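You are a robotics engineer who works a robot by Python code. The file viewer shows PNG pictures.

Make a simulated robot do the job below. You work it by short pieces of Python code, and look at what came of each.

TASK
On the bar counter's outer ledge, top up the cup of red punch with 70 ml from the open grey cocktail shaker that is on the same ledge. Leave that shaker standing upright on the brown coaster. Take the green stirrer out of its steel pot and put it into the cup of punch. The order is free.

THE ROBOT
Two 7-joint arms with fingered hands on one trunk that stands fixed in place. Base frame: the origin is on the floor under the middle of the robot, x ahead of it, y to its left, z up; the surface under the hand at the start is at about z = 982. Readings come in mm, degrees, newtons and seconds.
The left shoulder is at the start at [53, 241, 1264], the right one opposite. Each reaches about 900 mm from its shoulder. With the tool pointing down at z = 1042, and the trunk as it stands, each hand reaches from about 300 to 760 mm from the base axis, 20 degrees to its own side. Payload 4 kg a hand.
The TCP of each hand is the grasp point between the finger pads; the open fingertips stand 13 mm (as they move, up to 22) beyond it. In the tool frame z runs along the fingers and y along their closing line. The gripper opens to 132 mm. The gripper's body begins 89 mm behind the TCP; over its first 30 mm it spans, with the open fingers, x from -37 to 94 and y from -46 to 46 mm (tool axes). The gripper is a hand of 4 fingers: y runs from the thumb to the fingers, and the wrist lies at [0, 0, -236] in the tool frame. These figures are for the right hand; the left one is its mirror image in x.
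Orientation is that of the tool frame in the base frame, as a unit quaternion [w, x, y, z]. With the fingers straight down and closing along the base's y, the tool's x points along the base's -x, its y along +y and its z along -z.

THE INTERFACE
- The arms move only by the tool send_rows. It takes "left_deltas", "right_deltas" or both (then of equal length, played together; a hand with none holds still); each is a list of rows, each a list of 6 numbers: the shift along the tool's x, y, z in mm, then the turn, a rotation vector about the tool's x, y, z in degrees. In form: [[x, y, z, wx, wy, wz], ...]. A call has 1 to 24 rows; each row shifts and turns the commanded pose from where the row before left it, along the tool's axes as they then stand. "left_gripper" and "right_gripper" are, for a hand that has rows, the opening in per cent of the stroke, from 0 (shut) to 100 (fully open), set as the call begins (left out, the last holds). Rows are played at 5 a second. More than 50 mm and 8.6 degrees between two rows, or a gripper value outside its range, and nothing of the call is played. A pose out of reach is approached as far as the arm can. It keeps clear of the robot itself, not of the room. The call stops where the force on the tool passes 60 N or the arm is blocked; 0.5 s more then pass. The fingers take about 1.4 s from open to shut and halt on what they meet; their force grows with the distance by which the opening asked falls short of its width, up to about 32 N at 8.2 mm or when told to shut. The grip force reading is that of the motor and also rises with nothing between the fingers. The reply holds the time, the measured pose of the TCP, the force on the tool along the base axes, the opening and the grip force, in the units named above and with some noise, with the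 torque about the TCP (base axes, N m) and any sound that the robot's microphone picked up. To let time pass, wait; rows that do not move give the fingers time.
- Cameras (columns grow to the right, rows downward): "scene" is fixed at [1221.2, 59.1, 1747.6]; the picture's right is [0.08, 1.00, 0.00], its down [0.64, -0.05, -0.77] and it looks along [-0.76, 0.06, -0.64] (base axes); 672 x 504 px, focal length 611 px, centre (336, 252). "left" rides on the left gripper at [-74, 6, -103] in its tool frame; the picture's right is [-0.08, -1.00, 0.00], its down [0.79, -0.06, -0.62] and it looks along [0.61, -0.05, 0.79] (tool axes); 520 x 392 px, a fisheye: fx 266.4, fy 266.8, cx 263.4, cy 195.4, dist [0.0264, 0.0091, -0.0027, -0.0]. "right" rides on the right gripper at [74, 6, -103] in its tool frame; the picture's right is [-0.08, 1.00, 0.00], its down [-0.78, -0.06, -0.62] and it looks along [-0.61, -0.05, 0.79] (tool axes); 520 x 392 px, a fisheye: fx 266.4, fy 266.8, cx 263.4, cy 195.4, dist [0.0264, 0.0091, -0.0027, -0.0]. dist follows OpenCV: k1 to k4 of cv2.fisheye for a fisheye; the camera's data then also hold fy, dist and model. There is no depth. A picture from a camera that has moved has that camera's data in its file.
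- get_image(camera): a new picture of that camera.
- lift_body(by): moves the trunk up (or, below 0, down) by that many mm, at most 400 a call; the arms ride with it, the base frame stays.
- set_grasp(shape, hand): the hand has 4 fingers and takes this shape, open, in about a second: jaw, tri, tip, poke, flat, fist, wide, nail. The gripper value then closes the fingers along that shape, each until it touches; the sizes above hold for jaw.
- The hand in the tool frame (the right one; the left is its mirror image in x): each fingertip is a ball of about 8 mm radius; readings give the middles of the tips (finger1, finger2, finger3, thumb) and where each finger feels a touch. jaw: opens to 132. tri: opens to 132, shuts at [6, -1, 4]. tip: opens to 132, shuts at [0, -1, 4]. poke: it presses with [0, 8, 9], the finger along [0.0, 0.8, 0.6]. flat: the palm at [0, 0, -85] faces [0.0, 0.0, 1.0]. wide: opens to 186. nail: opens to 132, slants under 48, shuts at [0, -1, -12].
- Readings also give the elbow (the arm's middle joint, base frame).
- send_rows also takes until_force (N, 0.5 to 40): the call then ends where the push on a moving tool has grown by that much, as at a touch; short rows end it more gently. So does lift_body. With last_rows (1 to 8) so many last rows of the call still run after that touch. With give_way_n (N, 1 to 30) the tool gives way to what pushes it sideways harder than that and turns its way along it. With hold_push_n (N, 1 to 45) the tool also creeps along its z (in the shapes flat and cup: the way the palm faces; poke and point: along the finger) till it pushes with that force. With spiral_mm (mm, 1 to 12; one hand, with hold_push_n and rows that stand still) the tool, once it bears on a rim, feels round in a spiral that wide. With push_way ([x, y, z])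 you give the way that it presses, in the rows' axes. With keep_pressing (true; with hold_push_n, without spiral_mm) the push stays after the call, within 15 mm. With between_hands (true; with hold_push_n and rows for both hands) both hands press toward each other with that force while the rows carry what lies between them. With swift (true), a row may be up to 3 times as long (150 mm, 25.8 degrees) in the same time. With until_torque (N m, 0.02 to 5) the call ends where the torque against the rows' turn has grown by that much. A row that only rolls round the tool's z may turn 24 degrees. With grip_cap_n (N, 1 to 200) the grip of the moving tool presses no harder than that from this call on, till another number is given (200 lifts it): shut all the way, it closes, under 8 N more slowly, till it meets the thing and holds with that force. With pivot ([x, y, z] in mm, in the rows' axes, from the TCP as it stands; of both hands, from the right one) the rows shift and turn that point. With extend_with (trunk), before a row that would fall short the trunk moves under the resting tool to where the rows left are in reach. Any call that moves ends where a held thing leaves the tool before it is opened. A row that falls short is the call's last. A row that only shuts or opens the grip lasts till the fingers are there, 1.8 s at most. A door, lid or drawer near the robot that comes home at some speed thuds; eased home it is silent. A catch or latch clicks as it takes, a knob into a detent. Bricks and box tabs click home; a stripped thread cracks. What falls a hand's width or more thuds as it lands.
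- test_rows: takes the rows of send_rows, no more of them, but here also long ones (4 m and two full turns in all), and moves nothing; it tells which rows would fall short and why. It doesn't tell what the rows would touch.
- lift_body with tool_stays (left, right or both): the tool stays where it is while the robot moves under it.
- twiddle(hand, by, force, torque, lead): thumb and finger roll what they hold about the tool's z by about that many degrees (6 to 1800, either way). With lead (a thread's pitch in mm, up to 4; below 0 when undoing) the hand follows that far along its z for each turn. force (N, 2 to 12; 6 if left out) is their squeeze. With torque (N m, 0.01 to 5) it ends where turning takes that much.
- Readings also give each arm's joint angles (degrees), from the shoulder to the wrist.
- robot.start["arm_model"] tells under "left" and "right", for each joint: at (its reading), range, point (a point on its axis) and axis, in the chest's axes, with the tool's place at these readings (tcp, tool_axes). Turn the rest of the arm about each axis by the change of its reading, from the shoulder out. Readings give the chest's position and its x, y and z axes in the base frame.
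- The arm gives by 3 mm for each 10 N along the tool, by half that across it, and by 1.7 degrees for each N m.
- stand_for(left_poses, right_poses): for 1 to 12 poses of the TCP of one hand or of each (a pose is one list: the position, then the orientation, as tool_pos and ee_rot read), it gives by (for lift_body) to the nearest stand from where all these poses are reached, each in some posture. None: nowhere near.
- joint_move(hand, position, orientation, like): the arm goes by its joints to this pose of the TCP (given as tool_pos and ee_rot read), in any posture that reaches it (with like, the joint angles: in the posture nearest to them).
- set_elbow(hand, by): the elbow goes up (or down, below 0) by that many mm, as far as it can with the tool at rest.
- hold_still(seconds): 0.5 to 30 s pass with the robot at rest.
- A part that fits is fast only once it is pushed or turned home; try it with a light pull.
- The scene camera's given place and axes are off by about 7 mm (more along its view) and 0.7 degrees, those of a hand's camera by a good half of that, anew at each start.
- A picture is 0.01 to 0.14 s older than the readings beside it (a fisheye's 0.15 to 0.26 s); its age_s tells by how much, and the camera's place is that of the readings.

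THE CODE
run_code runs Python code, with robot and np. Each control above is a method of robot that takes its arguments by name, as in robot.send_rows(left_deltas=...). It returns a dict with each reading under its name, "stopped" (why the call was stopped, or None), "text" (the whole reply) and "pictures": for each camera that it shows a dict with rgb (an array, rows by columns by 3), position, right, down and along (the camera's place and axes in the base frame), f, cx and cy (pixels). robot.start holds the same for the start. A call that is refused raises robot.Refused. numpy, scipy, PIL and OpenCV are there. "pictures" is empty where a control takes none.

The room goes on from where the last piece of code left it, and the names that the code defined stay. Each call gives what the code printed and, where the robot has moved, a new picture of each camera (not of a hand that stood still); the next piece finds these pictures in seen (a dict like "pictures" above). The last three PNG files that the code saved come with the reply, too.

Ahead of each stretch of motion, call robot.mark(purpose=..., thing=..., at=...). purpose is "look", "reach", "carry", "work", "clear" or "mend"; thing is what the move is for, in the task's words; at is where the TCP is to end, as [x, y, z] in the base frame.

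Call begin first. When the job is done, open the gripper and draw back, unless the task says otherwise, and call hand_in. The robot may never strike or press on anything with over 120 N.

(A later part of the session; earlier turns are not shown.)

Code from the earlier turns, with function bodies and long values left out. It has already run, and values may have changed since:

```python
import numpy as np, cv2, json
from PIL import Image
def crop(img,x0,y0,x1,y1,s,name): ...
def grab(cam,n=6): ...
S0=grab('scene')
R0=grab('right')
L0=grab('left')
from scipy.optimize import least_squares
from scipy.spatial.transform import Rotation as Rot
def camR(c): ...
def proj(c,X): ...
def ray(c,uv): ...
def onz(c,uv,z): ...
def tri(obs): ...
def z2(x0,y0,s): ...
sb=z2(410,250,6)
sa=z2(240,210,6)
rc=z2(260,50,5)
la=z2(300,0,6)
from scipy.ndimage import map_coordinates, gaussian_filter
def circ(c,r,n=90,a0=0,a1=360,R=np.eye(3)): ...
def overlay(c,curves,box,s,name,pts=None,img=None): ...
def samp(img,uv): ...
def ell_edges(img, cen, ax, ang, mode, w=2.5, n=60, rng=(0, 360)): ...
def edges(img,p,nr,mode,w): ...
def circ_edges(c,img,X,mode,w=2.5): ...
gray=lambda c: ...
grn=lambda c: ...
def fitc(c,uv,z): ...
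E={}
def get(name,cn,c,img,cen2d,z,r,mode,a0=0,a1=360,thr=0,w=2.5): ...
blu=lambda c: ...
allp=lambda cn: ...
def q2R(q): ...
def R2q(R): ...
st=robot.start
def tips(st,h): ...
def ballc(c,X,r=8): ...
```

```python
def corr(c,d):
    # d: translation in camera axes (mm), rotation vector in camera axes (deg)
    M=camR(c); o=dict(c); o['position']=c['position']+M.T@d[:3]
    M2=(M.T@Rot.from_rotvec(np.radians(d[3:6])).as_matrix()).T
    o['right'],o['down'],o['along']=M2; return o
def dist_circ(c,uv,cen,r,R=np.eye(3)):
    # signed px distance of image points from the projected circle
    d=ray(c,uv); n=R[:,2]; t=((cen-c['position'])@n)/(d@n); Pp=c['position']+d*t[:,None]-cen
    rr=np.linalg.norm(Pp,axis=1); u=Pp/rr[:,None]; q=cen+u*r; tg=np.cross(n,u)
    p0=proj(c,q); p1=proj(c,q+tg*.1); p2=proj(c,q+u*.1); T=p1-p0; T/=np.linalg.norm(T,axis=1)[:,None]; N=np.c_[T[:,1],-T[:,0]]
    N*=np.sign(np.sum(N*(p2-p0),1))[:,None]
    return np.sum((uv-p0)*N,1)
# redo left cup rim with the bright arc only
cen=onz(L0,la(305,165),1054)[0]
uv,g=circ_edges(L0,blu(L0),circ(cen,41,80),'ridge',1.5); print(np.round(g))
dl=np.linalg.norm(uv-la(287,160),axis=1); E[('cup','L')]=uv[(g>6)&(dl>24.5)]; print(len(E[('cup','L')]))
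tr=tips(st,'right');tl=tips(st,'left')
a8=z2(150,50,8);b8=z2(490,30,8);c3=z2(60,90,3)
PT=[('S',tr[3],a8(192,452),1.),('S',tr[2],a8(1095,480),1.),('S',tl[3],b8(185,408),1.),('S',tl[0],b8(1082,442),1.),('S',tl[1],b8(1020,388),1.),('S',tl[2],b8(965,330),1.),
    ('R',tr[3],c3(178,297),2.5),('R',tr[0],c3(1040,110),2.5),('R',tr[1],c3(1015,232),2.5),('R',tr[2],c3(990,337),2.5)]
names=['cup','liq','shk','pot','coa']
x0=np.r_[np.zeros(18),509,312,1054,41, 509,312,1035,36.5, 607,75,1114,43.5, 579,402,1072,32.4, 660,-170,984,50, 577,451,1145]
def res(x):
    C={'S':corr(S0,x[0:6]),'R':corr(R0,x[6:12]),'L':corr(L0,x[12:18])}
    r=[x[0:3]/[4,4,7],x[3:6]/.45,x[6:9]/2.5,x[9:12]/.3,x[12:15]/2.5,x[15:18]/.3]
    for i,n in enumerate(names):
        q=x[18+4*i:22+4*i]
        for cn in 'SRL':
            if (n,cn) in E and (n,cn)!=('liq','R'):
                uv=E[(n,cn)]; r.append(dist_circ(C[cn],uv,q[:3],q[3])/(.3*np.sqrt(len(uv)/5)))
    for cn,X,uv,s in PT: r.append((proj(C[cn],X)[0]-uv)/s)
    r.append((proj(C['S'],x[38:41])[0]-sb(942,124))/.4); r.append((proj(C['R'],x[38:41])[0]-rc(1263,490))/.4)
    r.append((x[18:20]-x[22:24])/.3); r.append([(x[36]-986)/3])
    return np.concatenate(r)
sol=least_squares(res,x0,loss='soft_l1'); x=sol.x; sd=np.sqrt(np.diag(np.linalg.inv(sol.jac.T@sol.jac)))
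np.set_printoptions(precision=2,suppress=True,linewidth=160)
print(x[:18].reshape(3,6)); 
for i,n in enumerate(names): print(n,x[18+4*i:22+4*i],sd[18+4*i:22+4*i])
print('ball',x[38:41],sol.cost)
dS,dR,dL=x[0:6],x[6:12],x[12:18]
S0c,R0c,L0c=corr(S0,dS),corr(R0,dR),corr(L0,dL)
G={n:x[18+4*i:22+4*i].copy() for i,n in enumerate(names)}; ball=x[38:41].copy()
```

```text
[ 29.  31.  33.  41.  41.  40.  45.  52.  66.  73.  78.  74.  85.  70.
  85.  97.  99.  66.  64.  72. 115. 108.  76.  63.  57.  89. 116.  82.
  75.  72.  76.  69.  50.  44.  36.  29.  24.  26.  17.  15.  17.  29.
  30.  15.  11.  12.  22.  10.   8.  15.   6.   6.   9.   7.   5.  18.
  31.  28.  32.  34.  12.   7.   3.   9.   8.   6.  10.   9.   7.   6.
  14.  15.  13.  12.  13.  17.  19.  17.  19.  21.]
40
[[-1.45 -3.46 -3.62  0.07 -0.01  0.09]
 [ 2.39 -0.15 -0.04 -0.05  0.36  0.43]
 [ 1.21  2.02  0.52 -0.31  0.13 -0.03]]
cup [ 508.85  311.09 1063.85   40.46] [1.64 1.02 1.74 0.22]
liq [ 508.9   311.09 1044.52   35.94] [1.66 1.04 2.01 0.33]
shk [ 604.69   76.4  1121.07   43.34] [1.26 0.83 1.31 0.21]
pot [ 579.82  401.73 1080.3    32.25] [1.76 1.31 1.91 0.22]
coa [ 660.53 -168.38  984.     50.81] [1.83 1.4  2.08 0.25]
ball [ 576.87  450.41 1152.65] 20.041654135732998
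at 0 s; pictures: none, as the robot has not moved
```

```python
def sil(c,cen,uv):
    # for a silhouette point: closest approach of ray to the vertical axis -> (r,z)
    d=ray(c,uv); o=c['position']; w=np.array(cen[:2])-o[:2]
    t=(d[:,:2]@w)/np.sum(d[:,:2]**2,1); Pp=o+d*t[:,None]
    return np.c_[np.linalg.norm(Pp[:,:2]-cen[:2],axis=1),Pp[:,2]]
print('shaker S left',sil(S0c,G['shk'],[sa(277,690),sa(287,760),sa(293,820),sa(305,900),sa(312,960),sa(322,1010)]))
print('shaker S right',sil(S0c,G['shk'],[sa(631,670),sa(622,740),sa(617,820),sa(610,900),sa(605,980)]))
def front(c,cen,uv,r):
    d=ray(c,uv)[0]; o=c['position']; w=np.array(cen[:2])-o[:2]; t=((d[:2]@w)/np.linalg.norm(d[:2])-r)/np.linalg.norm(d[:2]); return o+d*t
for r in (28,30,32,34,36): print(r,'shk base',front(S0c,G['shk'],sa(465,1105),r),'cup base',front(S0c,G['cup'],sb(240,514),r),'pot base',front(S0c,G['pot'],sb(620,697),r))
print('band',front(S0c,G['shk'],sa(455,908),40))
print('cup sil',sil(S0c,G['cup'],[sb(133,300),sb(133,380),sb(133,430),sb(390,340),sb(370,400),sb(350,460)]))
print('pot sil',sil(S0c,G['pot'],[sb(550,380),sb(505,560),sb(803,460),sb(765,590)]))
s=G['shk'];cu=G['cup'];po=G['pot']
cur=[circ(s[:3],s[3]),circ([s[0],s[1],982],33),circ(cu[:3],cu[3]),circ([cu[0],cu[1],982],30),circ(G['liq'][:3],G['liq'][3]),circ(po[:3],po[3]),circ([po[0],po[1],982],33)]
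overlay(S0c,cur,(270,250,580,410),4,'a.png');overlay(R0c,cur,(260,50,520,200),5,'b.png');overlay(L0c,cur,(300,0,520,120),5,'c.png')
```

```text
shaker S left [[  42.61 1103.9 ]
 [  41.49 1078.77]
 [  41.14 1056.62]
 [  39.64 1025.76]
 [  38.99 1001.83]
 [  37.34  981.04]]
shaker S right [[  43.16 1106.35]
 [  41.15 1081.35]
 [  40.09 1051.77]
 [  38.48 1020.87]
 [  37.31  988.67]]
28 shk base [632.67  75.02 972.24] cup base [536.49 305.16 980.47] pot base [607.15 393.36 977.44]
30 shk base [634.66  74.96 974.88] cup base [538.37 304.48 982.59] pot base [608.91 392.41 979.66]
32 shk base [636.66  74.9  977.53] cup base [540.25 303.8  984.71] pot base [610.66 391.45 981.87]
34 shk base [638.66  74.84 980.18] cup base [542.13 303.12 986.83] pot base [612.42 390.49 984.09]
36 shk base [640.66  74.79 982.83] cup base [544.01 302.44 988.95] pot base [614.17 389.53 986.3 ]
band [ 644.64   73.85 1064.94]
cup sil [[  35.3  1029.9 ]
 [  32.2   998.48]
 [  30.19  978.25]
 [  35.78 1032.38]
 [  33.69 1007.92]
 [  31.54  982.68]]
pot sil [[  32.87 1058.31]
 [  33.08  987.63]
 [  33.01 1055.77]
 [  33.7  1005.75]]
at 0 s; pictures: a.png, b.png, c.png
```

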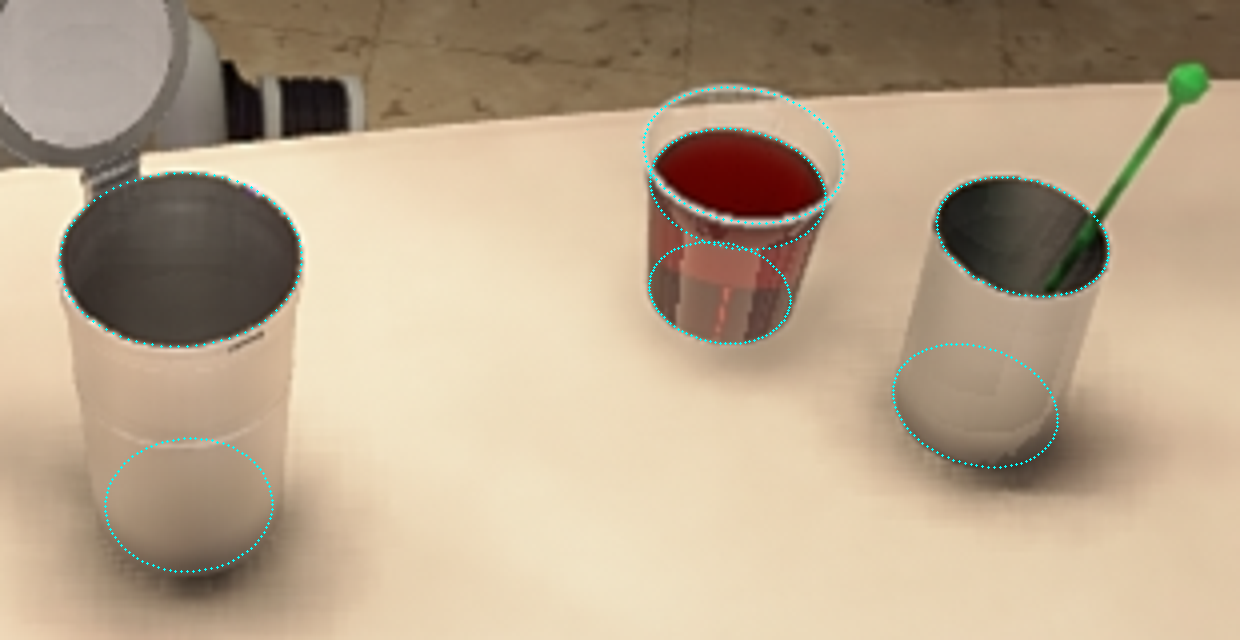

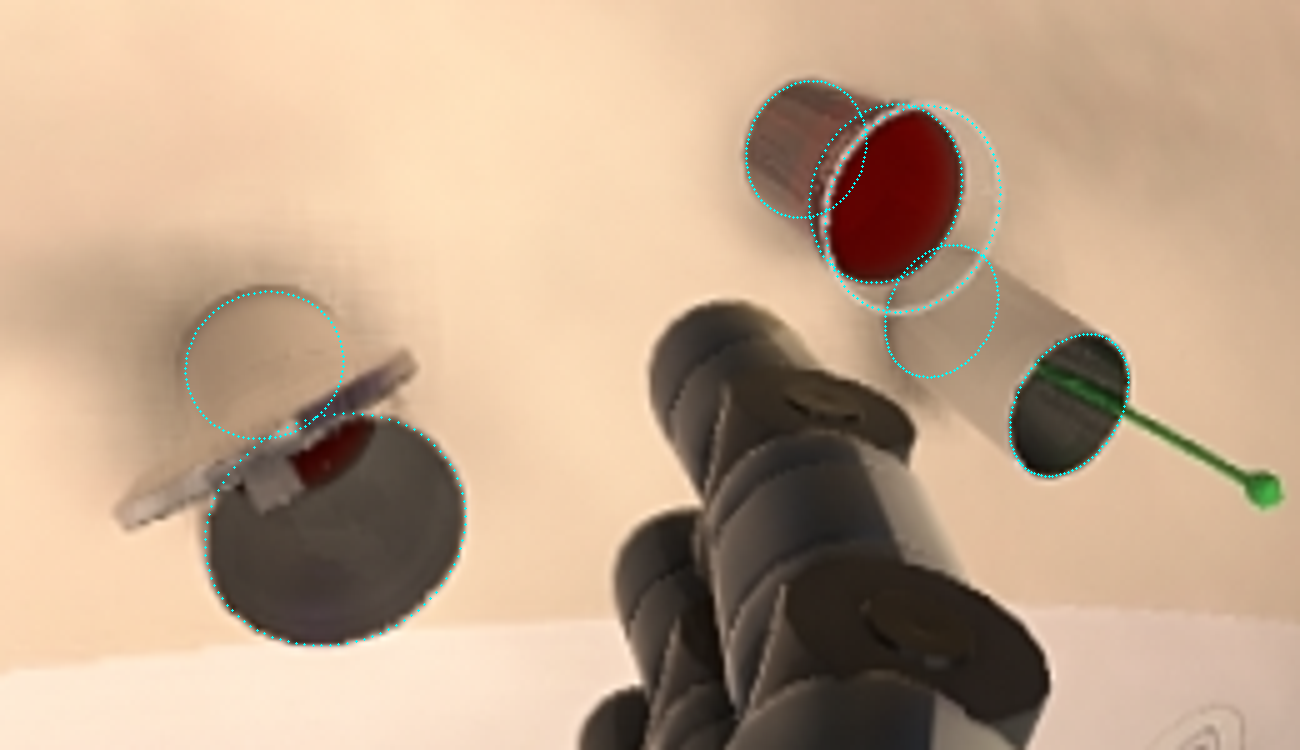

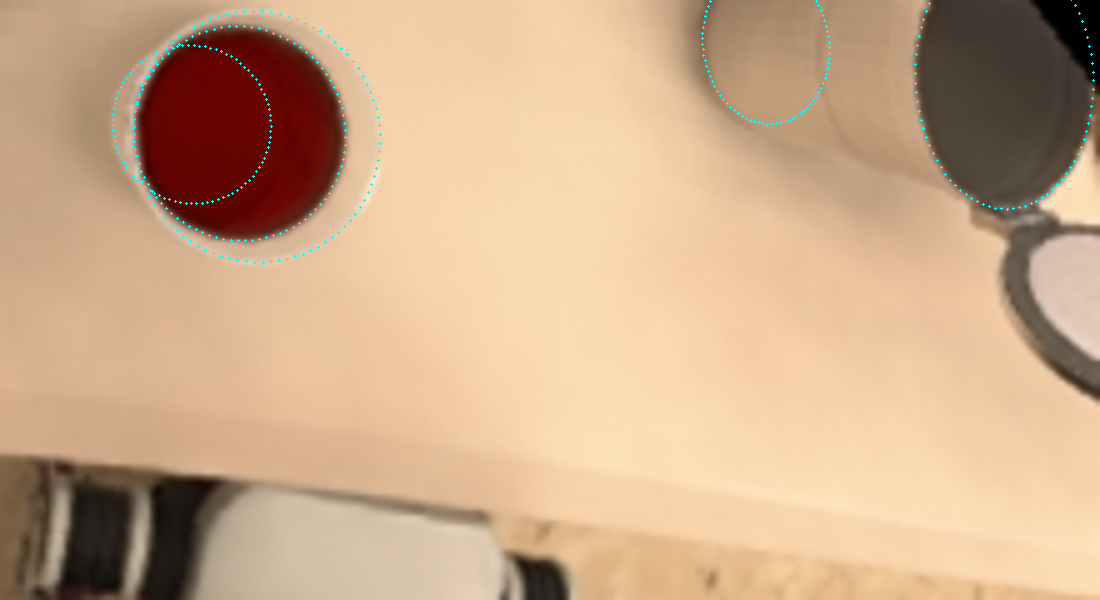

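```python
s=G['shk']
def rin(z): return 34.6+(43.3-34.6)*(z-982)/139
for p in [rc(303,488),rc(330,481),rc(355,462),rc(368,443),rc(374,425)]:
    zs=np.arange(985,1100,.5); e=[np.linalg.norm(onz(R0c,p,z)[0,:2]-s[:2])-rin(z) for z in zs]
    e=np.array(e); i=np.where(np.diff(np.sign(e))!=0)[0]; print('level',zs[i])
# lid
print('tab',tri([(S0c,sa(230,75)),(R0c,rc(280,500))]))
print('hinge',tri([(S0c,sa(345,500)),(L0c,la(1225,262))]))
lidpts=[sa(130,330),sa(140,255),sa(175,185),sa(330,132),sa(400,160),sa(450,230),sa(463,290),sa(445,380),sa(400,448),sa(260,488),sa(190,455),sa(145,400)]
lidL=[la(1203,330),la(1215,290),la(1215,380),la(1260,435),la(1315,478),la(1300,268)]
def lidR(az,op):
    h=np.array([np.cos(np.radians(az)),np.sin(np.radians(az)),0]); a=np.cross([0,0,1.],h)
    u=-h*np.cos(np.radians(op))+np.array([0,0,1.])*np.sin(np.radians(op)); return np.c_[u,a,np.cross(u,a)],h
def lres(q):
    az,op,rh,zh,L,r=q; R,h=lidR(az,op); cen=np.array([s[0],s[1],zh])+h*rh+R[:,0]*L
    rr=[dist_circ(S0c,np.array(lidpts),cen,r,R),dist_circ(L0c,np.array(lidL),cen,r,R)]
    e=proj(R0c,circ(cen,r,360,R=R))
    rr.append([np.min(np.linalg.norm(e-p,axis=1)) for p in (rc(122,522),rc(414,365))]); rr.append([(L-rh)/2,(zh-1123)/3])
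    return np.concatenate(rr)
q=least_squares(lres,[202,105,50,1123,50,45]); print(q.x,q.fun)
az,op,rh,zh,Ll,rl=q.x; R,h=lidR(az,op); lidc=np.array([s[0],s[1],zh])+h*rh+R[:,0]*Ll
lidX=circ(lidc,rl,90,R=R); print('lid top',lidc+R[:,0]*rl)
# stirrer: intersect planes
def plane(c,a,b): 
    d=ray(c,[a,b]); n=np.cross(d[0],d[1]); return n/np.linalg.norm(n)
n1=plane(S0c,sb(942,124),sb(735,432)); n2=plane(R0c,rc(1263,490),rc(1042,368)); sd_=np.cross(n1,n2); sd_/=np.linalg.norm(sd_); sd_*=np.sign(sd_[2]); print('stirrer dir',sd_,'planes angle',np.degrees(np.arccos(abs(n1@n2))))
for z in (1080,985): print(ball+sd_*(z-ball[2])/sd_[2])
print('edge S',onz(S0c,np.array([[0,668],[400,600],[720,565],[1000,545],[1340,538]])/2,982))
print('edge R',onz(R0c,np.array([[300,210],[600,83],[900,27],[1200,28],[1500,88]])/3,982))
print('edge L',onz(L0c,[[0,77],[150,80],[300,91],[420,103],[515,118]],982))
print('far S',onz(S0c,np.array([[200,985],[600,918],[1000,880],[1340,868]])/2,982))
print('far R',onz(R0c,np.array([[420,612],[700,562],[1050,523],[1450,515]])/3,982))
overlay(S0c,[lidX],(240,210,380,410),5,'a.png');overlay(R0c,[lidX,circ([s[0],s[1],1020],rin(1020))],(270,90,380,190),10,'b.png')
```

```text
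level [1021.5]
level [1024.5]
level [1025.5]
level [1025.]
level [1023.5]
tab (array([ 528.84,   33.31, 1232.04]), [array([ 1.6, -0.4]), array([-2.1,  0.2])])
hinge (array([ 562.44,   53.36, 1122.29]), [array([0.7, 0.7]), array([0.5, 0.7])])
[ 208.2   117.66   46.47 1128.15   47.86   44.66] [-0.41 -0.21  0.68 -0.41  0.04 -0.14 -0.07 -0.2   0.33 -0.36 -0.49 -0.09 -0.29  0.03  0.44  0.43  0.69  0.67  0.68  0.6   0.69  1.72]
lid top [ 525.89   34.15 1210.1 ]
stirrer dir [-0.03  0.29  0.96] planes angle 69.00174219902796
[ 578.89  428.4  1080.  ]
[581.52 399.61 985.  ]
edge S [[ 472.09 -454.66  982.  ]
 [ 416.68 -123.96  982.  ]
 [ 394.1   167.77  982.  ]
 [ 388.03  434.37  982.  ]
 [ 404.6   759.02  982.  ]]
edge R [[ 431.67 -344.49  982.  ]
 [ 394.78 -122.35  982.  ]
 [ 378.17   56.13  982.  ]
 [ 369.65  246.4   982.  ]
 [ 368.55  512.6   982.  ]]
edge L [[ 431.09 1107.52  982.  ]
 [ 380.66  666.46  982.  ]
 [ 370.08  365.52  982.  ]
 [ 387.15   96.37  982.  ]
 [ 419.65 -232.49  982.  ]]
far S [[ 776.64 -224.24  982.  ]
 [ 748.55   44.1   982.  ]
 [ 741.5   331.51  982.  ]
 [ 751.72  579.62  982.  ]]
far R [[ 782.68 -367.36  982.  ]
 [ 752.29 -109.18  982.  ]
 [ 737.85  168.51  982.  ]
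 [ 752.37  594.07  982.  ]]
at 0 s; pictures: a.png, b.png
```

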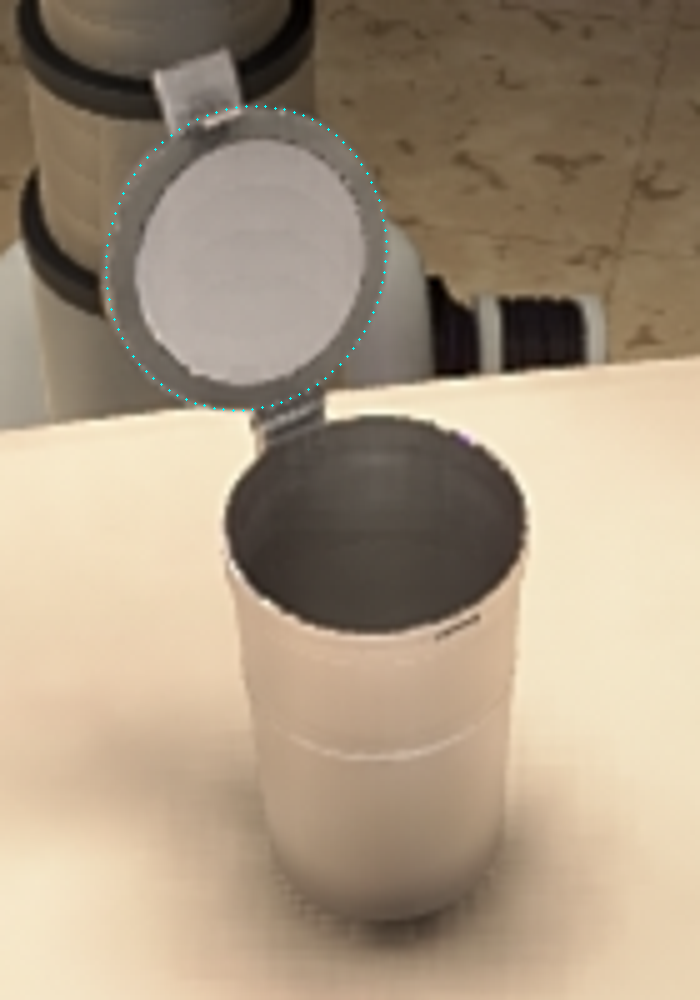

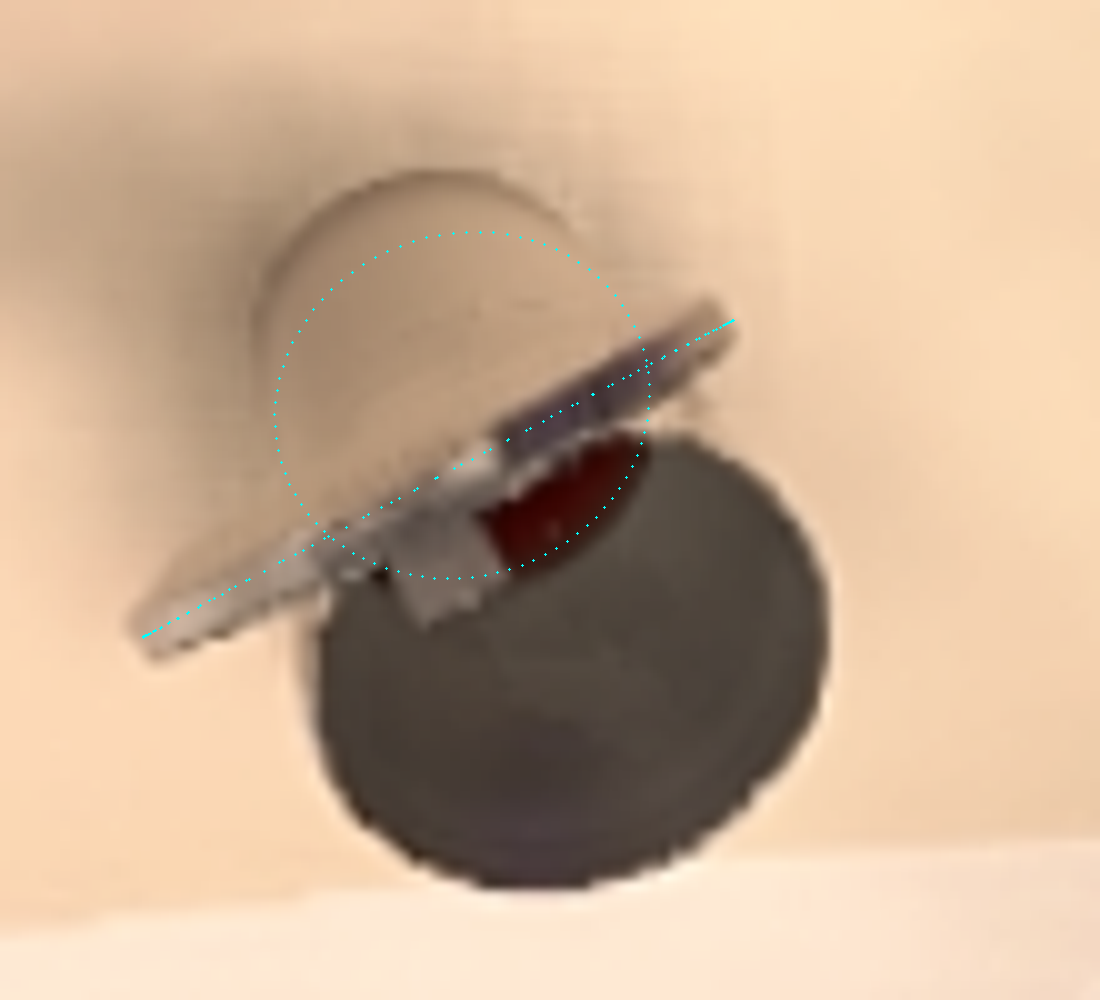

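```python
AM=robot.start['arm_model']
def fk(h,q,st,pts=False):
    m=AM[h]; T=np.eye(4); Ps=[]
    for i in range(7):
        p=np.array(m['point'][i]); a=np.array(m['axis'][i]); a/=np.linalg.norm(a)
        Ps.append((T@np.r_[p,1])[:3])
        Ri=Rot.from_rotvec(a*np.radians(q[i]-m['at'][i])).as_matrix(); Ti=np.eye(4); Ti[:3,:3]=Ri; Ti[:3,3]=p-Ri@p; T=T@Ti
    C=np.array(st['chest axes']).T; c=np.array(st['chest position'])
    pos=c+C@(T@np.r_[m['tcp'],1])[:3]; R=C@T[:3,:3]@np.array(m['tool_axes']).T
    if pts: return pos,R,c+np.array(Ps)@C.T
    return pos,R
def ik(h,p,R,q0,st,w=.02,ez=None):
    rg=np.array(AM[h]['range'])
    def f(q):
        a,b,Ps=fk(h,q,st,True); r=[a-p,np.degrees(Rot.from_matrix(b@R.T).as_rotvec())*3,w*(q-q0)]
        if ez is not None: r.append([(Ps[3][2]-ez)*.1])
        return np.concatenate(r)
    s=least_squares(f,np.clip(q0,rg[:,0]+1,rg[:,1]-1),bounds=(rg[:,0],rg[:,1])); return s.x,np.linalg.norm(s.fun[:6])
def side(h,az,pitch=0,roll=0):
    # camera on top; az of the fingers, pitch down, roll about the tool z
    a=np.radians(az);p=np.radians(pitch)
    z=np.array([np.cos(a)*np.cos(p),np.sin(a)*np.cos(p),-np.sin(p)]); y=np.array([np.sin(a),-np.cos(a),0])*(1 if h=='right' else -1)
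    return np.c_[np.cross(y,z),y,z]@Rot.from_rotvec([0,0,np.radians(roll)]).as_matrix()
print(fk('right',st['right_joint angles'],st,True))
Rg=side('right',28,3)
pg=np.array([s[0],s[1],1054])+Rg[:,2]*12
print(Rg,pg)
for ez in (1250,1150,1080,1020,980):
  for q0 in ([30,30,50,90,0,0,0],[60,40,60,90,-90,-30,90],[60,40,60,90,90,30,-90]):
    q,e=ik('right',pg,Rg,np.array(q0,float),st,ez=ez); print(ez,q.round(),round(e,1),fk('right',q,st,True)[2][3].round())
```

```text
(array([ 459.26,  -23.14, 1384.47]), array([[-1.,  0.,  0.],
       [ 0.,  1., -0.],
       [-0., -0., -1.]]), array([[  52.76, -170.8 , 1263.24],
       [  52.75, -241.8 , 1263.24],
       [ 103.41, -249.15, 1352.59],
       [ 237.54, -241.47, 1554.06],
       [ 313.62, -179.45, 1593.77],
       [ 459.13,  -22.99, 1620.78],
       [ 459.14,  -23.02, 1565.78]]))
[[ 0.05  0.47  0.88]
 [ 0.02 -0.88  0.47]
 [ 1.    0.   -0.05]] [ 615.27   82.03 1053.37]
1250 [ 91.  12.  54. 103. -20.  68.  36.] 0.0 [ 394. -289. 1249.]
1250 [  20.    3.  147.  101. -164.  -28.   89.] 30.8 [ 192. -240.  948.]
1250 [ 91.  12.  55. 103. -20.  68.  36.] 0.1 [ 394. -289. 1249.]
1150 [ 72.  20.  78. 103. -26.  60.  14.] 0.0 [ 365. -333. 1150.]
1150 [  20.    3.  147.  101. -164.  -28.   89.] 30.7 [ 192. -240.  948.]
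1150 [ 72.  20.  78. 103. -26.  60.  14.] 0.0 [ 365. -333. 1149.]
1080 [ 57.  21.  96. 103. -28.  52.  -3.] 0.0 [ 329. -337. 1080.]
1080 [  20.    3.  147.  101. -164.  -28.   89.] 30.7 [ 191. -240.  948.]
1080 [ 57.  21.  96. 103. -28.  52.  -3.] 0.0 [ 328. -337. 1079.]
1020 [ 43.  18. 113. 103. -28.  45. -20.] 0.0 [ 285. -319. 1021.]
1020 [  20.    3.  147.  101. -164.  -28.   89.] 30.7 [ 191. -240.  948.]
1020 [ 42.  18. 113. 103. -28.  45. -20.] 0.1 [ 284. -319. 1020.]
980 [ 32.  12. 125. 103. -25.  40. -36.] 0.0 [ 245. -290.  982.]
980 [  20.    3.  147.  101. -164.  -28.   89.] 30.7 [ 191. -240.  948.]
980 [ 32.  12. 126. 103. -24.  40. -37.] 0.1 [ 243. -288.  980.]
at 0 s; pictures: none, as the robot has not moved
```

```python
from scipy.spatial.transform import Slerp
from scipy.interpolate import CubicSpline, PchipInterpolator
def pose(st,h): return np.array(st[h+'_tool_pos'],float),q2R(st[h+'_ee_rot'])
def rows_from(p0,R0_,poses):
    out=[];p,R=p0,R0_
    for p1,R1 in poses:
        out.append([float(v) for v in np.r_[R.T@(p1-p),np.degrees(Rot.from_matrix(R.T@R1).as_rotvec())]]); p,R=p1,R1
    return out
def mx(rows): 
    r=np.array(rows); return np.linalg.norm(r[:,:3],axis=1).max().round(1),np.linalg.norm(r[:,3:],axis=1).max().round(1)
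def bez(Ps,t):
    Ps=[np.array(p,float) for p in Ps]
    while len(Ps)>1: Ps=[a*(1-t)+b*t for a,b in zip(Ps[:-1],Ps[1:])]
    return Ps[0]
def ease(n,k=.18):
    t=(np.arange(n)+.5)/n; v=np.minimum(1,np.minimum(t,1-t)/k); v=np.maximum(v,.15); return np.cumsum(v)/v.sum()
def slerp(Ra,Rb,t): return Ra@Rot.from_rotvec(Rot.from_matrix(Ra.T@Rb).as_rotvec()*t).as_matrix()
pr,Rr=pose(st,'right'); pl,Rl=pose(st,'left')
ppre=pg-Rg[:,2]*110
q0=np.array(st['right_joint angles']); q1,e=ik('right',ppre,Rg,np.array([57,21,96,103,-28,52,-3.]),st,ez=1090); print(q1,e,fk('right',q1,st,True)[2])
for t in np.linspace(0,1,9):
    a,b,Ps=fk('right',q0+(q1-q0)*t,st,True); print(round(t,2),a.round(),b[:,2],b[:,0],Ps[5].round(),np.degrees(Rot.from_matrix(slerp(Rr,Rg,t).T@b).magnitude()).round())
print(np.degrees(Rot.from_matrix(Rr.T@Rg).magnitude()))
ts=ease(24,.12)
posesR=[(bez([pr,[470,-20,1300],ppre-Rg[:,2]*90+[0,0,60],ppre],t),slerp(Rr,Rg,t)) for t in ts]
rowsR=rows_from(pr,Rr,posesR); print(mx(rowsR))
print(robot.test_rows(right_deltas=rowsR)['text'])
q=q0.copy()
for p,R in posesR:
    q,e=ik('right',p,R,q,st); Ps=fk('right',q,st,True)[2]; print(p.round(),q.round(),round(e,1),Ps[3].round(),Ps[5].round())
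```

```text
[ 56.64  32.02  87.29 125.06 -32.38  65.81  -1.22] 0.00405711153679296 [[  52.76 -170.8  1263.24]
 [  52.75 -241.8  1263.24]
 [ 125.04 -296.39 1214.27]
 [ 306.19 -398.09 1089.83]
 [ 324.13 -295.28 1071.95]
 [ 309.94  -80.38 1071.49]
 [ 358.43  -54.57 1068.63]]
0.0 [ 459.  -23. 1384.] [ 0. -0. -1.] [-1.  0. -0.] [ 459.  -23. 1621.] 0.0
0.12 [ 496.   38. 1293.] [-0.03  0.26 -0.96] [-1.    0.03  0.04] [ 503.  -24. 1521.] 12.0
0.25 [ 506.   99. 1222.] [-0.06  0.53 -0.85] [-0.99  0.1   0.13] [ 521.  -25. 1422.] 21.0
0.38 [ 504.  149. 1175.] [-0.05  0.75 -0.66] [-0.94  0.19  0.28] [ 516.  -28. 1331.] 25.0
0.5 [ 502.  180. 1150.] [ 0.04  0.9  -0.43] [-0.84  0.26  0.48] [ 493.  -33. 1251.] 26.0
0.62 [ 506.  185. 1136.] [ 0.21  0.96 -0.21] [-0.67  0.29  0.68] [ 456.  -41. 1185.] 24.0
0.75 [ 516.  160. 1121.] [ 0.44  0.9  -0.05] [-0.44  0.26  0.86] [ 411.  -51. 1133.] 18.0
0.88 [ 524.  107. 1097.] [0.69 0.73 0.01] [-0.19  0.17  0.97] [ 362.  -65. 1096.] 10.0
1.0 [ 518.   30. 1059.] [ 0.88  0.47 -0.05] [0.05 0.02 1.  ] [ 310.  -80. 1071.] 0.0
159.70861896447545
(np.float64(18.0), np.float64(7.6))
every row is in reach
right fingertips at the last pose, as now bent (base frame): [[559.0, -32.0, 1082.0], [558.0, -33.0, 1059.0], [557.0, -33.0, 1036.0], [488.0, 99.0, 1059.0]]
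[ 459.  -23. 1383.] [151.   5.  55.  68. -26. -96. -42.] 0.0 [ 238. -245. 1554.] [ 460.  -27. 1619.]
[ 460.  -23. 1376.] [151.   6.  55.  70. -25. -94. -39.] 0.0 [ 238. -256. 1553.] [ 463.  -38. 1612.]
[ 461.  -22. 1364.] [151.   9.  54.  74. -22. -89. -35.] 0.0 [ 239. -273. 1552.] [ 466.  -56. 1598.]
[ 461.  -21. 1350.] [151.  13.  53.  79. -20. -82. -30.] 0.0 [ 238. -295. 1549.] [ 468.  -77. 1580.]
[ 462.  -21. 1335.] [151.  16.  52.  85. -19. -75. -26.] 0.0 [ 236. -316. 1545.] [ 467.  -97. 1559.]
[ 462.  -20. 1319.] [151.  20.  50.  90. -17. -68. -22.] 0.0 [ 234. -336. 1541.] [ 464. -116. 1535.]
[ 462.  -19. 1302.] [151.  23.  49.  96. -16. -60. -19.] 0.0 [ 232. -356. 1535.] [ 459. -134. 1509.]
[ 462.  -18. 1285.] [151.  26.  47. 102. -15. -52. -16.] 0.0 [ 230. -374. 1528.] [ 452. -150. 1481.]
[ 462.  -16. 1268.] [150.  29.  45. 108. -13. -43. -14.] 0.0 [ 229. -390. 1520.] [ 443. -164. 1451.]
[ 462.  -15. 1250.] [149.  32.  44. 113. -12. -34. -11.] 0.0 [ 229. -405. 1510.] [ 432. -176. 1420.]
[ 462.  -13. 1232.] [148.  34.  42. 118. -11. -25. -10.] 0.0 [ 233. -418. 1499.] [ 420. -186. 1388.]
[ 463.  -11. 1214.] [145.  36.  41. 123. -10. -15.  -9.] 0.0 [ 239. -429. 1484.] [ 408. -192. 1355.]
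[ 464.   -9. 1197.] [141.  39.  41. 127.  -9.  -5.  -9.] 0.0 [ 249. -440. 1465.] [ 395. -196. 1322.]
[ 466.   -6. 1179.] [136.  41.  43. 130.  -9.   5.  -8.] 0.0 [ 262. -451. 1440.] [ 381. -197. 1290.]
[ 469.   -3. 1162.] [129.  43.  45. 133. -11.  15.  -7.] 0.0 [ 277. -458. 1410.] [ 368. -194. 1258.]
[ 472.    0. 1146.] [121.  44.  49. 135. -13.  24.  -5.] 0.0 [ 292. -462. 1377.] [ 355. -189. 1226.]
[ 476.    4. 1130.] [112.  43.  52. 136. -17.  34.  -2.] 0.0 [ 307. -460. 1343.] [ 343. -180. 1197.]
[ 481.    8. 1115.] [104.  42.  54. 136. -20.  43.   1.] 0.0 [ 321. -453. 1311.] [ 333. -168. 1169.]
[ 487.   12. 1100.] [ 97.  40.  57. 135. -24.  52.   5.] 0.0 [ 333. -441. 1279.] [ 324. -154. 1143.]
[ 494.   17. 1087.] [ 91.  37.  59. 133. -26.  60.   8.] 0.0 [ 344. -426. 1248.] [ 317. -136. 1119.]
[ 502.   22. 1075.] [ 85.  33.  61. 131. -28.  67.  12.] 0.0 [ 351. -408. 1219.] [ 312. -116. 1098.]
[ 511.   26. 1066.] [ 81.  30.  64. 128. -29.  72.  15.] 0.0 [ 356. -391. 1196.] [ 310.  -97. 1082.]
[ 516.   29. 1061.] [ 78.  28.  65. 126. -29.  75.  16.] 0.0 [ 358. -380. 1183.] [ 310.  -85. 1074.]
[ 518.   30. 1059.] [ 77.  28.  65. 125. -29.  76.  17.] 0.0 [ 358. -376. 1178.] [ 310.  -80. 1071.]
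at 0 s; pictures: scene
```

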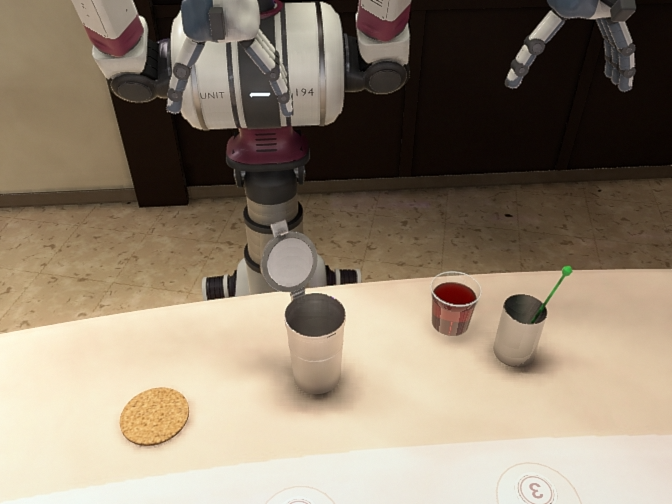

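```python
from scipy.spatial import cKDTree
def handpts(h,op=132):
    Ps=[];Rs=[]; d=(132-op)/2
    def seg(pts,r):
        for a,b in zip(pts[:-1],pts[1:]):
            for t in np.linspace(0,1,6): Ps.append(np.array(a)*(1-t)+np.array(b)*t); Rs.append(r)
    for x in (-23,0,23): seg([(x,30,-89),(x,60-d*.5,-40),(x,71-d*.85,-12),(x,74-d,5)],12)
    seg([(0,-30,-89),(0,-62+d*.5,-40),(0,-72+d*.85,-12),(0,-76+d,4)],13)
    for x in (-25,0,25):
        for y in (-31,0,31): seg([(x,y,-100),(x,y,-170),(x,y,-250)],15)
    for x in (50,70,88):
        for y in (-10,6,22): seg([(x,y,-95),(x,y,-120)],6)
    Ps=np.array(Ps,float)
    if h=='left': Ps[:,0]*=-1
    return Ps,np.array(Rs)
def rout(z): return 35.6+(44.3-35.6)*(z-982)/139
Rlid,_=lidR(az,op)
shkX=np.vstack([circ([s[0],s[1],z],rout(z),48) for z in np.linspace(982,1121,20)])
lidAll=np.vstack([circ(lidc+Rlid[:,2]*d,r,48,R=Rlid) for r in (10,20,30,38,45) for d in (-4,4)]+[np.array([[528.8,33.3,1232],[527,33,1220]])])
def clear(h,poses,X,op=132):
    Ps,Rs=handpts(h,op); T=cKDTree(X); return np.array([np.min(T.query(p+Ps@R.T)[0]-Rs) for p,R in poses])
def lowest(h,poses,op=132):
    Ps,Rs=handpts(h,op); return np.array([np.min((p+Ps@R.T)[:,2]-Rs) for p,R in poses])
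print(clear('right',posesR,np.vstack([shkX,lidAll])).round())
ppre=pg-Rg[:,2]*100
posesR=[(bez([pr,[425,-70,1290],ppre-Rg[:,2]*130+[0,0,40],ppre],t),slerp(Rr,Rg,t)) for t in ts]
rowsR=rows_from(pr,Rr,posesR); print(mx(rowsR))
print(clear('right',posesR,np.vstack([shkX,lidAll])).round()); print(lowest('right',posesR).round())
print(clear('right',[(pg-Rg[:,2]*d,Rg) for d in (100,75,50,25,10,0)],lidAll).round(),clear('right',[(pg-Rg[:,2]*d,Rg) for d in (100,75,50,25,10,0)],shkX).round())
q=q0.copy()
for p,R in posesR[::3]:
    q,e=ik('right',p,R,q,st); Ps=fk('right',q,st,True)[2]; print(p.round(),q.round(),round(e,1),Ps[3].round(),Ps[5].round())
# left hand view
def handcam(h,p,R):
    c0=L0 if h=='left' else R0; p0,Rr0=pose(robot.start,h); c=dict(c0); M=R@Rr0.T
    c['position']=p+M@(c0['position']-p0)
    for k in ('right','down','along'): c[k]=M@c0[k]
    return corr(c,dL if h=='left' else dR)
gp=ball-sd_*24
ims=[]
for azl,pit,back in ((-35,12,90),(-45,12,90),(-55,12,80),(-45,5,80)):
    Rq=side('left',azl,pit); 
    y=np.cross(Rq[:,2],-sd_); y/=np.linalg.norm(y); Rq=np.c_[np.cross(y,Rq[:,2]),y,Rq[:,2]]
    pq=gp-Rq[:,2]*back; c=handcam('left',pq,Rq); c['rgb']=np.full((392,520,3),60,np.uint8)
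    q,e=ik('left',pq,Rq,np.array([70,30,-70,90,20,60,0.]),st,ez=1200); print(azl,pq.round(),c['position'].round(),q.round(),round(e,1),fk('left',q,st,True)[2][3].round())
    Ps,Rs=handpts('left',45); im=overlay(c,[circ(cu[:3],cu[3]),circ(G['liq'][:3],36),circ(po[:3],33),ball-np.outer(np.linspace(0,100,40),sd_)]+[ballc(c,X,r) for X,r in zip((pq+Ps@Rq.T)[:72],Rs[:72])],(0,0,520,392),1,'t.png'); ims.append(im)
Image.fromarray(np.vstack([np.hstack(ims[:2]),np.hstack(ims[2:])])).save('a.png')
```

```text
[143. 138. 130. 119. 107.  94.  81.  66.  52.  40.  31.  22.  17.  13.  10.   8.  13.  21.  30.  40.  51.  60.  64.  64.]
(np.float64(18.6), np.float64(7.6))
[143. 138. 129. 119. 107.  95.  83.  72.  62.  54.  51.  45.  41.  37.  32.  32.  34.  38.  42.  46.  53.  59.  57.  56.]
[1364. 1353. 1335. 1313. 1291. 1269. 1247. 1225. 1204. 1183. 1164. 1145. 1128. 1112. 1098. 1085. 1074. 1064. 1057. 1049. 1037. 1029. 1025. 1023.]
[65. 61. 53. 31. 19. 10.] [56. 39. 27. 21. 16. 12.]
[ 458.  -24. 1382.] [151.   5.  55.  68. -26. -96. -42.] 0.0 [ 237. -247. 1554.] [ 459.  -28. 1619.]
[ 448.  -36. 1347.] [153.  16.  52.  84. -20. -81. -30.] 0.0 [ 226. -311. 1553.] [ 454.  -91. 1576.]
[ 438.  -42. 1295.] [155.  27.  46. 103. -16. -58. -19.] 0.0 [ 210. -380. 1537.] [ 436. -158. 1502.]
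[ 435.  -40. 1240.] [154.  36.  40. 120. -13. -32. -13.] 0.0 [ 205. -428. 1509.] [ 406. -202. 1410.]
[ 440.  -30. 1186.] [144.  43.  38. 133. -10.  -4. -10.] 0.0 [ 230. -462. 1460.] [ 370. -218. 1311.]
[ 454.  -15. 1135.] [121.  46.  46. 139. -17.  26.  -4.] 0.0 [ 281. -476. 1372.] [ 337. -204. 1216.]
[ 479.    6. 1093.] [ 98.  40.  54. 136. -26.  53.   7.] 0.0 [ 333. -442. 1281.] [ 316. -159. 1135.]
[ 516.   29. 1064.] [ 82.  29.  62. 126. -29.  72.  17.] 0.0 [ 361. -384. 1203.] [ 315.  -94. 1080.]
-35 [ 505.  494. 1148.] [ 446.  561. 1238.] [117.  19. -60. 100. -67. 115. 139.] 1.8 [ 345.  375. 1389.]
-45 [ 515.  506. 1148.] [ 467.  580. 1239.] [116.  25. -56.  85. -76. 115. 139.] 1.8 [ 330.  410. 1378.]
-55 [ 533.  508. 1146.] [ 496.  588. 1237.] [114.  31. -50.  69. -83. 115. 141.] 1.9 [ 320.  438. 1357.]
-45 [ 521.  500. 1137.] [ 465.  581. 1216.] [115.  30. -49.  83. -75. 115. 136.] 1.8 [ 323.  430. 1364.]
at 0 s; pictures: t.png, a.png
```

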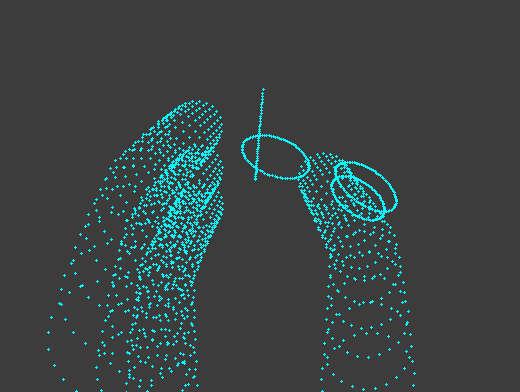

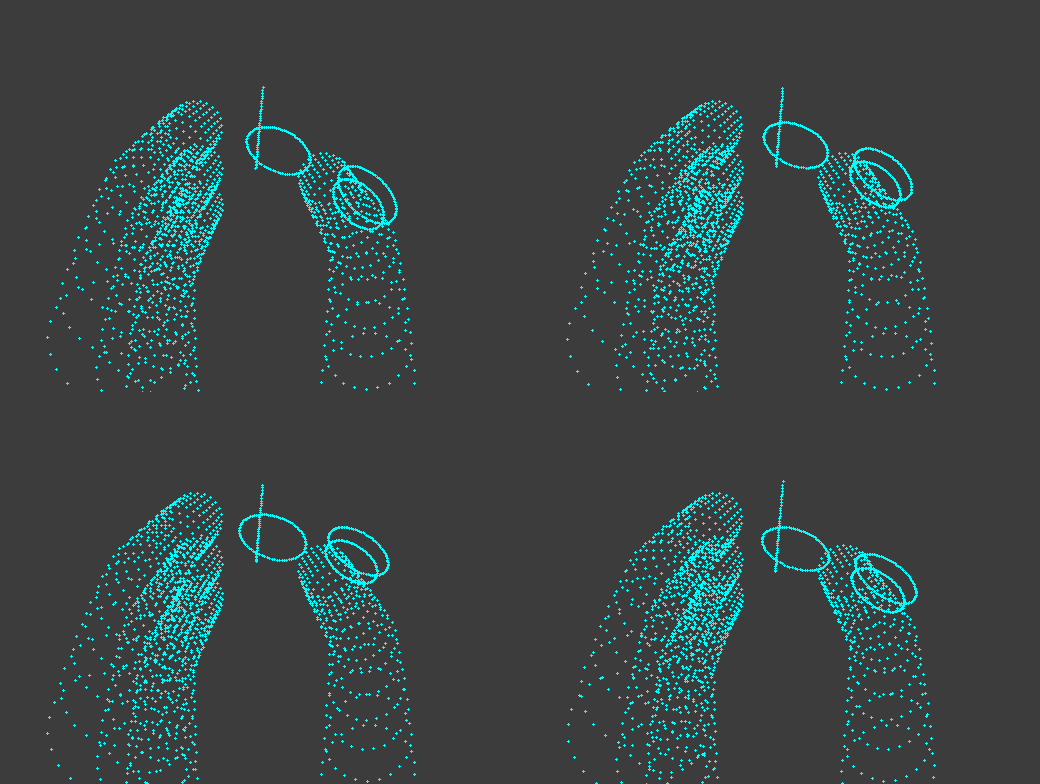

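```python
Rg=side('right',28,2); pg=np.array([s[0],s[1],1052])+Rg[:,2]*10
ppre=pg-Rg[:,2]*95
posesR=[(bez([pr,[420,-75,1290],ppre-Rg[:,2]*135+[0,0,40],ppre],t),slerp(Rr,Rg,t)) for t in ts]
rowsR=rows_from(pr,Rr,posesR); print(mx(rowsR),clear('right',posesR,np.vstack([shkX,lidAll])).min(),clear('right',[(pg,Rg)],lidAll))
ims=[]
for azl,pit,back in ((-35,30,70),(-45,30,70),(-45,25,70),(-55,25,70)):
    Rq=side('left',azl,pit)
    pq=gp-Rq[:,2]*back; c=handcam('left',pq,Rq); c['rgb']=np.full((392,520,3),60,np.uint8)
    q,e=ik('left',pq,Rq,np.array([80,40,70,90,-20,60,0.]),st,ez=1300); print(azl,pq.round(),c['position'].round(),q.round(),round(e,1),fk('left',q,st,True)[2][3].round())
    Ps,Rs=handpts('left',45); im=overlay(c,[circ(cu[:3],cu[3]),circ(G['liq'][:3],36),circ(po[:3],33),ball-np.outer(np.linspace(0,100,40),sd_)]+[ballc(c,X,r) for X,r in zip((pq+Ps@Rq.T)[:72],Rs[:72])],(0,0,520,392),1,'a.png'); ims.append(im)
Image.fromarray(np.vstack([np.hstack(ims[:2]),np.hstack(ims[2:])])).save('a.png')
Rq=side('left',-45,28); pq=gp-Rq[:,2]*70
posesL=[(bez([pl,pq-Rq[:,2]*70+[0,0,70],pq],t),slerp(Rl,Rq,t)) for t in ts]
rowsL=rows_from(pl,Rl,posesL); print(mx(rowsL))
print(robot.test_rows(right_deltas=rowsR,left_deltas=rowsL)['text'])
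q=np.array(st['left_joint angles'])
for p,R in posesL:
    q,e=ik('left',p,R,q,st); Ps=fk('left',q,st,True)[2]; print(p.round(),q.round(),round(e,1),Ps[3].round(),Ps[5].round())
```

```text
(np.float64(19.0), np.float64(7.6)) 34.598875692640775 [14.51]
-35 [ 528.  478. 1165.] [ 486.  512. 1279.] [ 49.  99. 129. 100. -40. -40.  36.] 0.1 [  42.  583. 1298.]
-45 [ 535.  486. 1165.] [ 499.  527. 1279.] [ 34.  93. 147.  89. -36. -55.  25.] 0.6 [  74.  584. 1277.]
-45 [ 533.  488. 1159.] [ 490.  536. 1269.] [ 28.  95. 147.  88. -23. -51.  14.] 0.3 [  69.  584. 1288.]
-55 [ 541.  495. 1159.] [ 508.  550. 1269.] [140.  81.  31.  74. -15. -66.   3.] 0.0 [ 117.  578. 1297.]
(np.float64(14.6), np.float64(3.6))
every row is in reach
left fingertips at the last pose, as now bent (base frame): [[597.0, 526.0, 1181.0], [590.0, 534.0, 1160.0], [582.0, 542.0, 1140.0], [483.0, 429.0, 1161.0]]
right fingertips at the last pose, as now bent (base frame): [[570.0, -26.0, 1078.0], [569.0, -26.0, 1055.0], [569.0, -26.0, 1032.0], [499.0, 105.0, 1055.0]]
[ 439.  446. 1391.] [158.  -5. -49.  73.  21. -94.  46.] 0.0 [ 205.  235. 1572.] [ 437.  446. 1627.]
[ 441.  450. 1384.] [158.  -4. -49.  74.  21. -92.  44.] 0.0 [ 202.  239. 1574.] [ 433.  453. 1621.]
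[ 445.  457. 1374.] [159.  -3. -48.  76.  22. -89.  42.] 0.0 [ 198.  246. 1576.] [ 428.  464. 1610.]
[ 450.  464. 1362.] [160.  -1. -47.  78.  23. -86.  39.] 0.0 [ 194.  255. 1577.] [ 422.  476. 1596.]
[ 455.  470. 1351.] [161.   0. -47.  80.  24. -82.  36.] 0.0 [ 189.  265. 1579.] [ 416.  489. 1583.]
[ 460.  476. 1339.] [162.   2. -46.  82.  25. -79.  33.] 0.0 [ 185.  276. 1580.] [ 410.  501. 1569.]
[ 465.  481. 1327.] [162.   4. -45.  84.  26. -76.  30.] 0.0 [ 180.  288. 1580.] [ 405.  512. 1554.]
[ 469.  486. 1316.] [163.   7. -44.  86.  27. -73.  27.] 0.0 [ 175.  301. 1579.] [ 400.  524. 1539.]
[ 474.  490. 1305.] [164.   9. -43.  87.  28. -70.  23.] 0.0 [ 171.  316. 1578.] [ 395.  535. 1523.]
[ 479.  493. 1294.] [165.  12. -42.  88.  29. -67.  20.] 0.0 [ 166.  331. 1576.] [ 391.  545. 1507.]
[ 483.  496. 1282.] [165.  15. -41.  89.  30. -65.  16.] 0.0 [ 162.  346. 1573.] [ 387.  555. 1490.]
[ 488.  498. 1272.] [166.  18. -40.  90.  31. -62.  13.] 0.0 [ 157.  363. 1568.] [ 384.  565. 1473.]
[ 492.  500. 1261.] [167.  21. -39.  91.  31. -60.   9.] 0.0 [ 153.  380. 1562.] [ 381.  575. 1455.]
[ 497.  501. 1250.] [167.  24. -38.  92.  32. -59.   6.] 0.0 [ 149.  397. 1555.] [ 379.  583. 1438.]
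[ 501.  502. 1239.] [167.  27. -37.  92.  33. -57.   2.] 0.0 [ 145.  415. 1546.] [ 378.  592. 1419.]
[ 506.  502. 1229.] [168.  31. -35.  92.  33. -56.  -2.] 0.0 [ 142.  432. 1536.] [ 377.  600. 1401.]
[ 510.  501. 1218.] [168.  34. -34.  92.  33. -55.  -5.] 0.0 [ 139.  449. 1524.] [ 376.  607. 1382.]
[ 515.  500. 1208.] [168.  38. -33.  92.  33. -54.  -9.] 0.0 [ 137.  465. 1511.] [ 377.  613. 1363.]
[ 519.  498. 1198.] [167.  42. -31.  91.  33. -53. -12.] 0.0 [ 135.  481. 1496.] [ 377.  619. 1344.]
[ 523.  496. 1188.] [167.  45. -30.  91.  33. -53. -16.] 0.0 [ 134.  495. 1481.] [ 379.  624. 1324.]
[ 527.  493. 1178.] [166.  49. -28.  90.  33. -53. -19.] 0.0 [ 134.  508. 1464.] [ 381.  629. 1304.]
[ 531.  490. 1169.] [165.  52. -26.  89.  33. -54. -22.] 0.0 [ 134.  519. 1449.] [ 384.  632. 1287.]
[ 533.  488. 1164.] [164.  54. -25.  88.  33. -54. -24.] 0.0 [ 135.  525. 1440.] [ 386.  634. 1277.]
[ 534.  487. 1163.] [164.  54. -24.  88.  33. -54. -24.] 0.0 [ 135.  527. 1437.] [ 386.  635. 1274.]
at 0 s; pictures: scene, a.png
```

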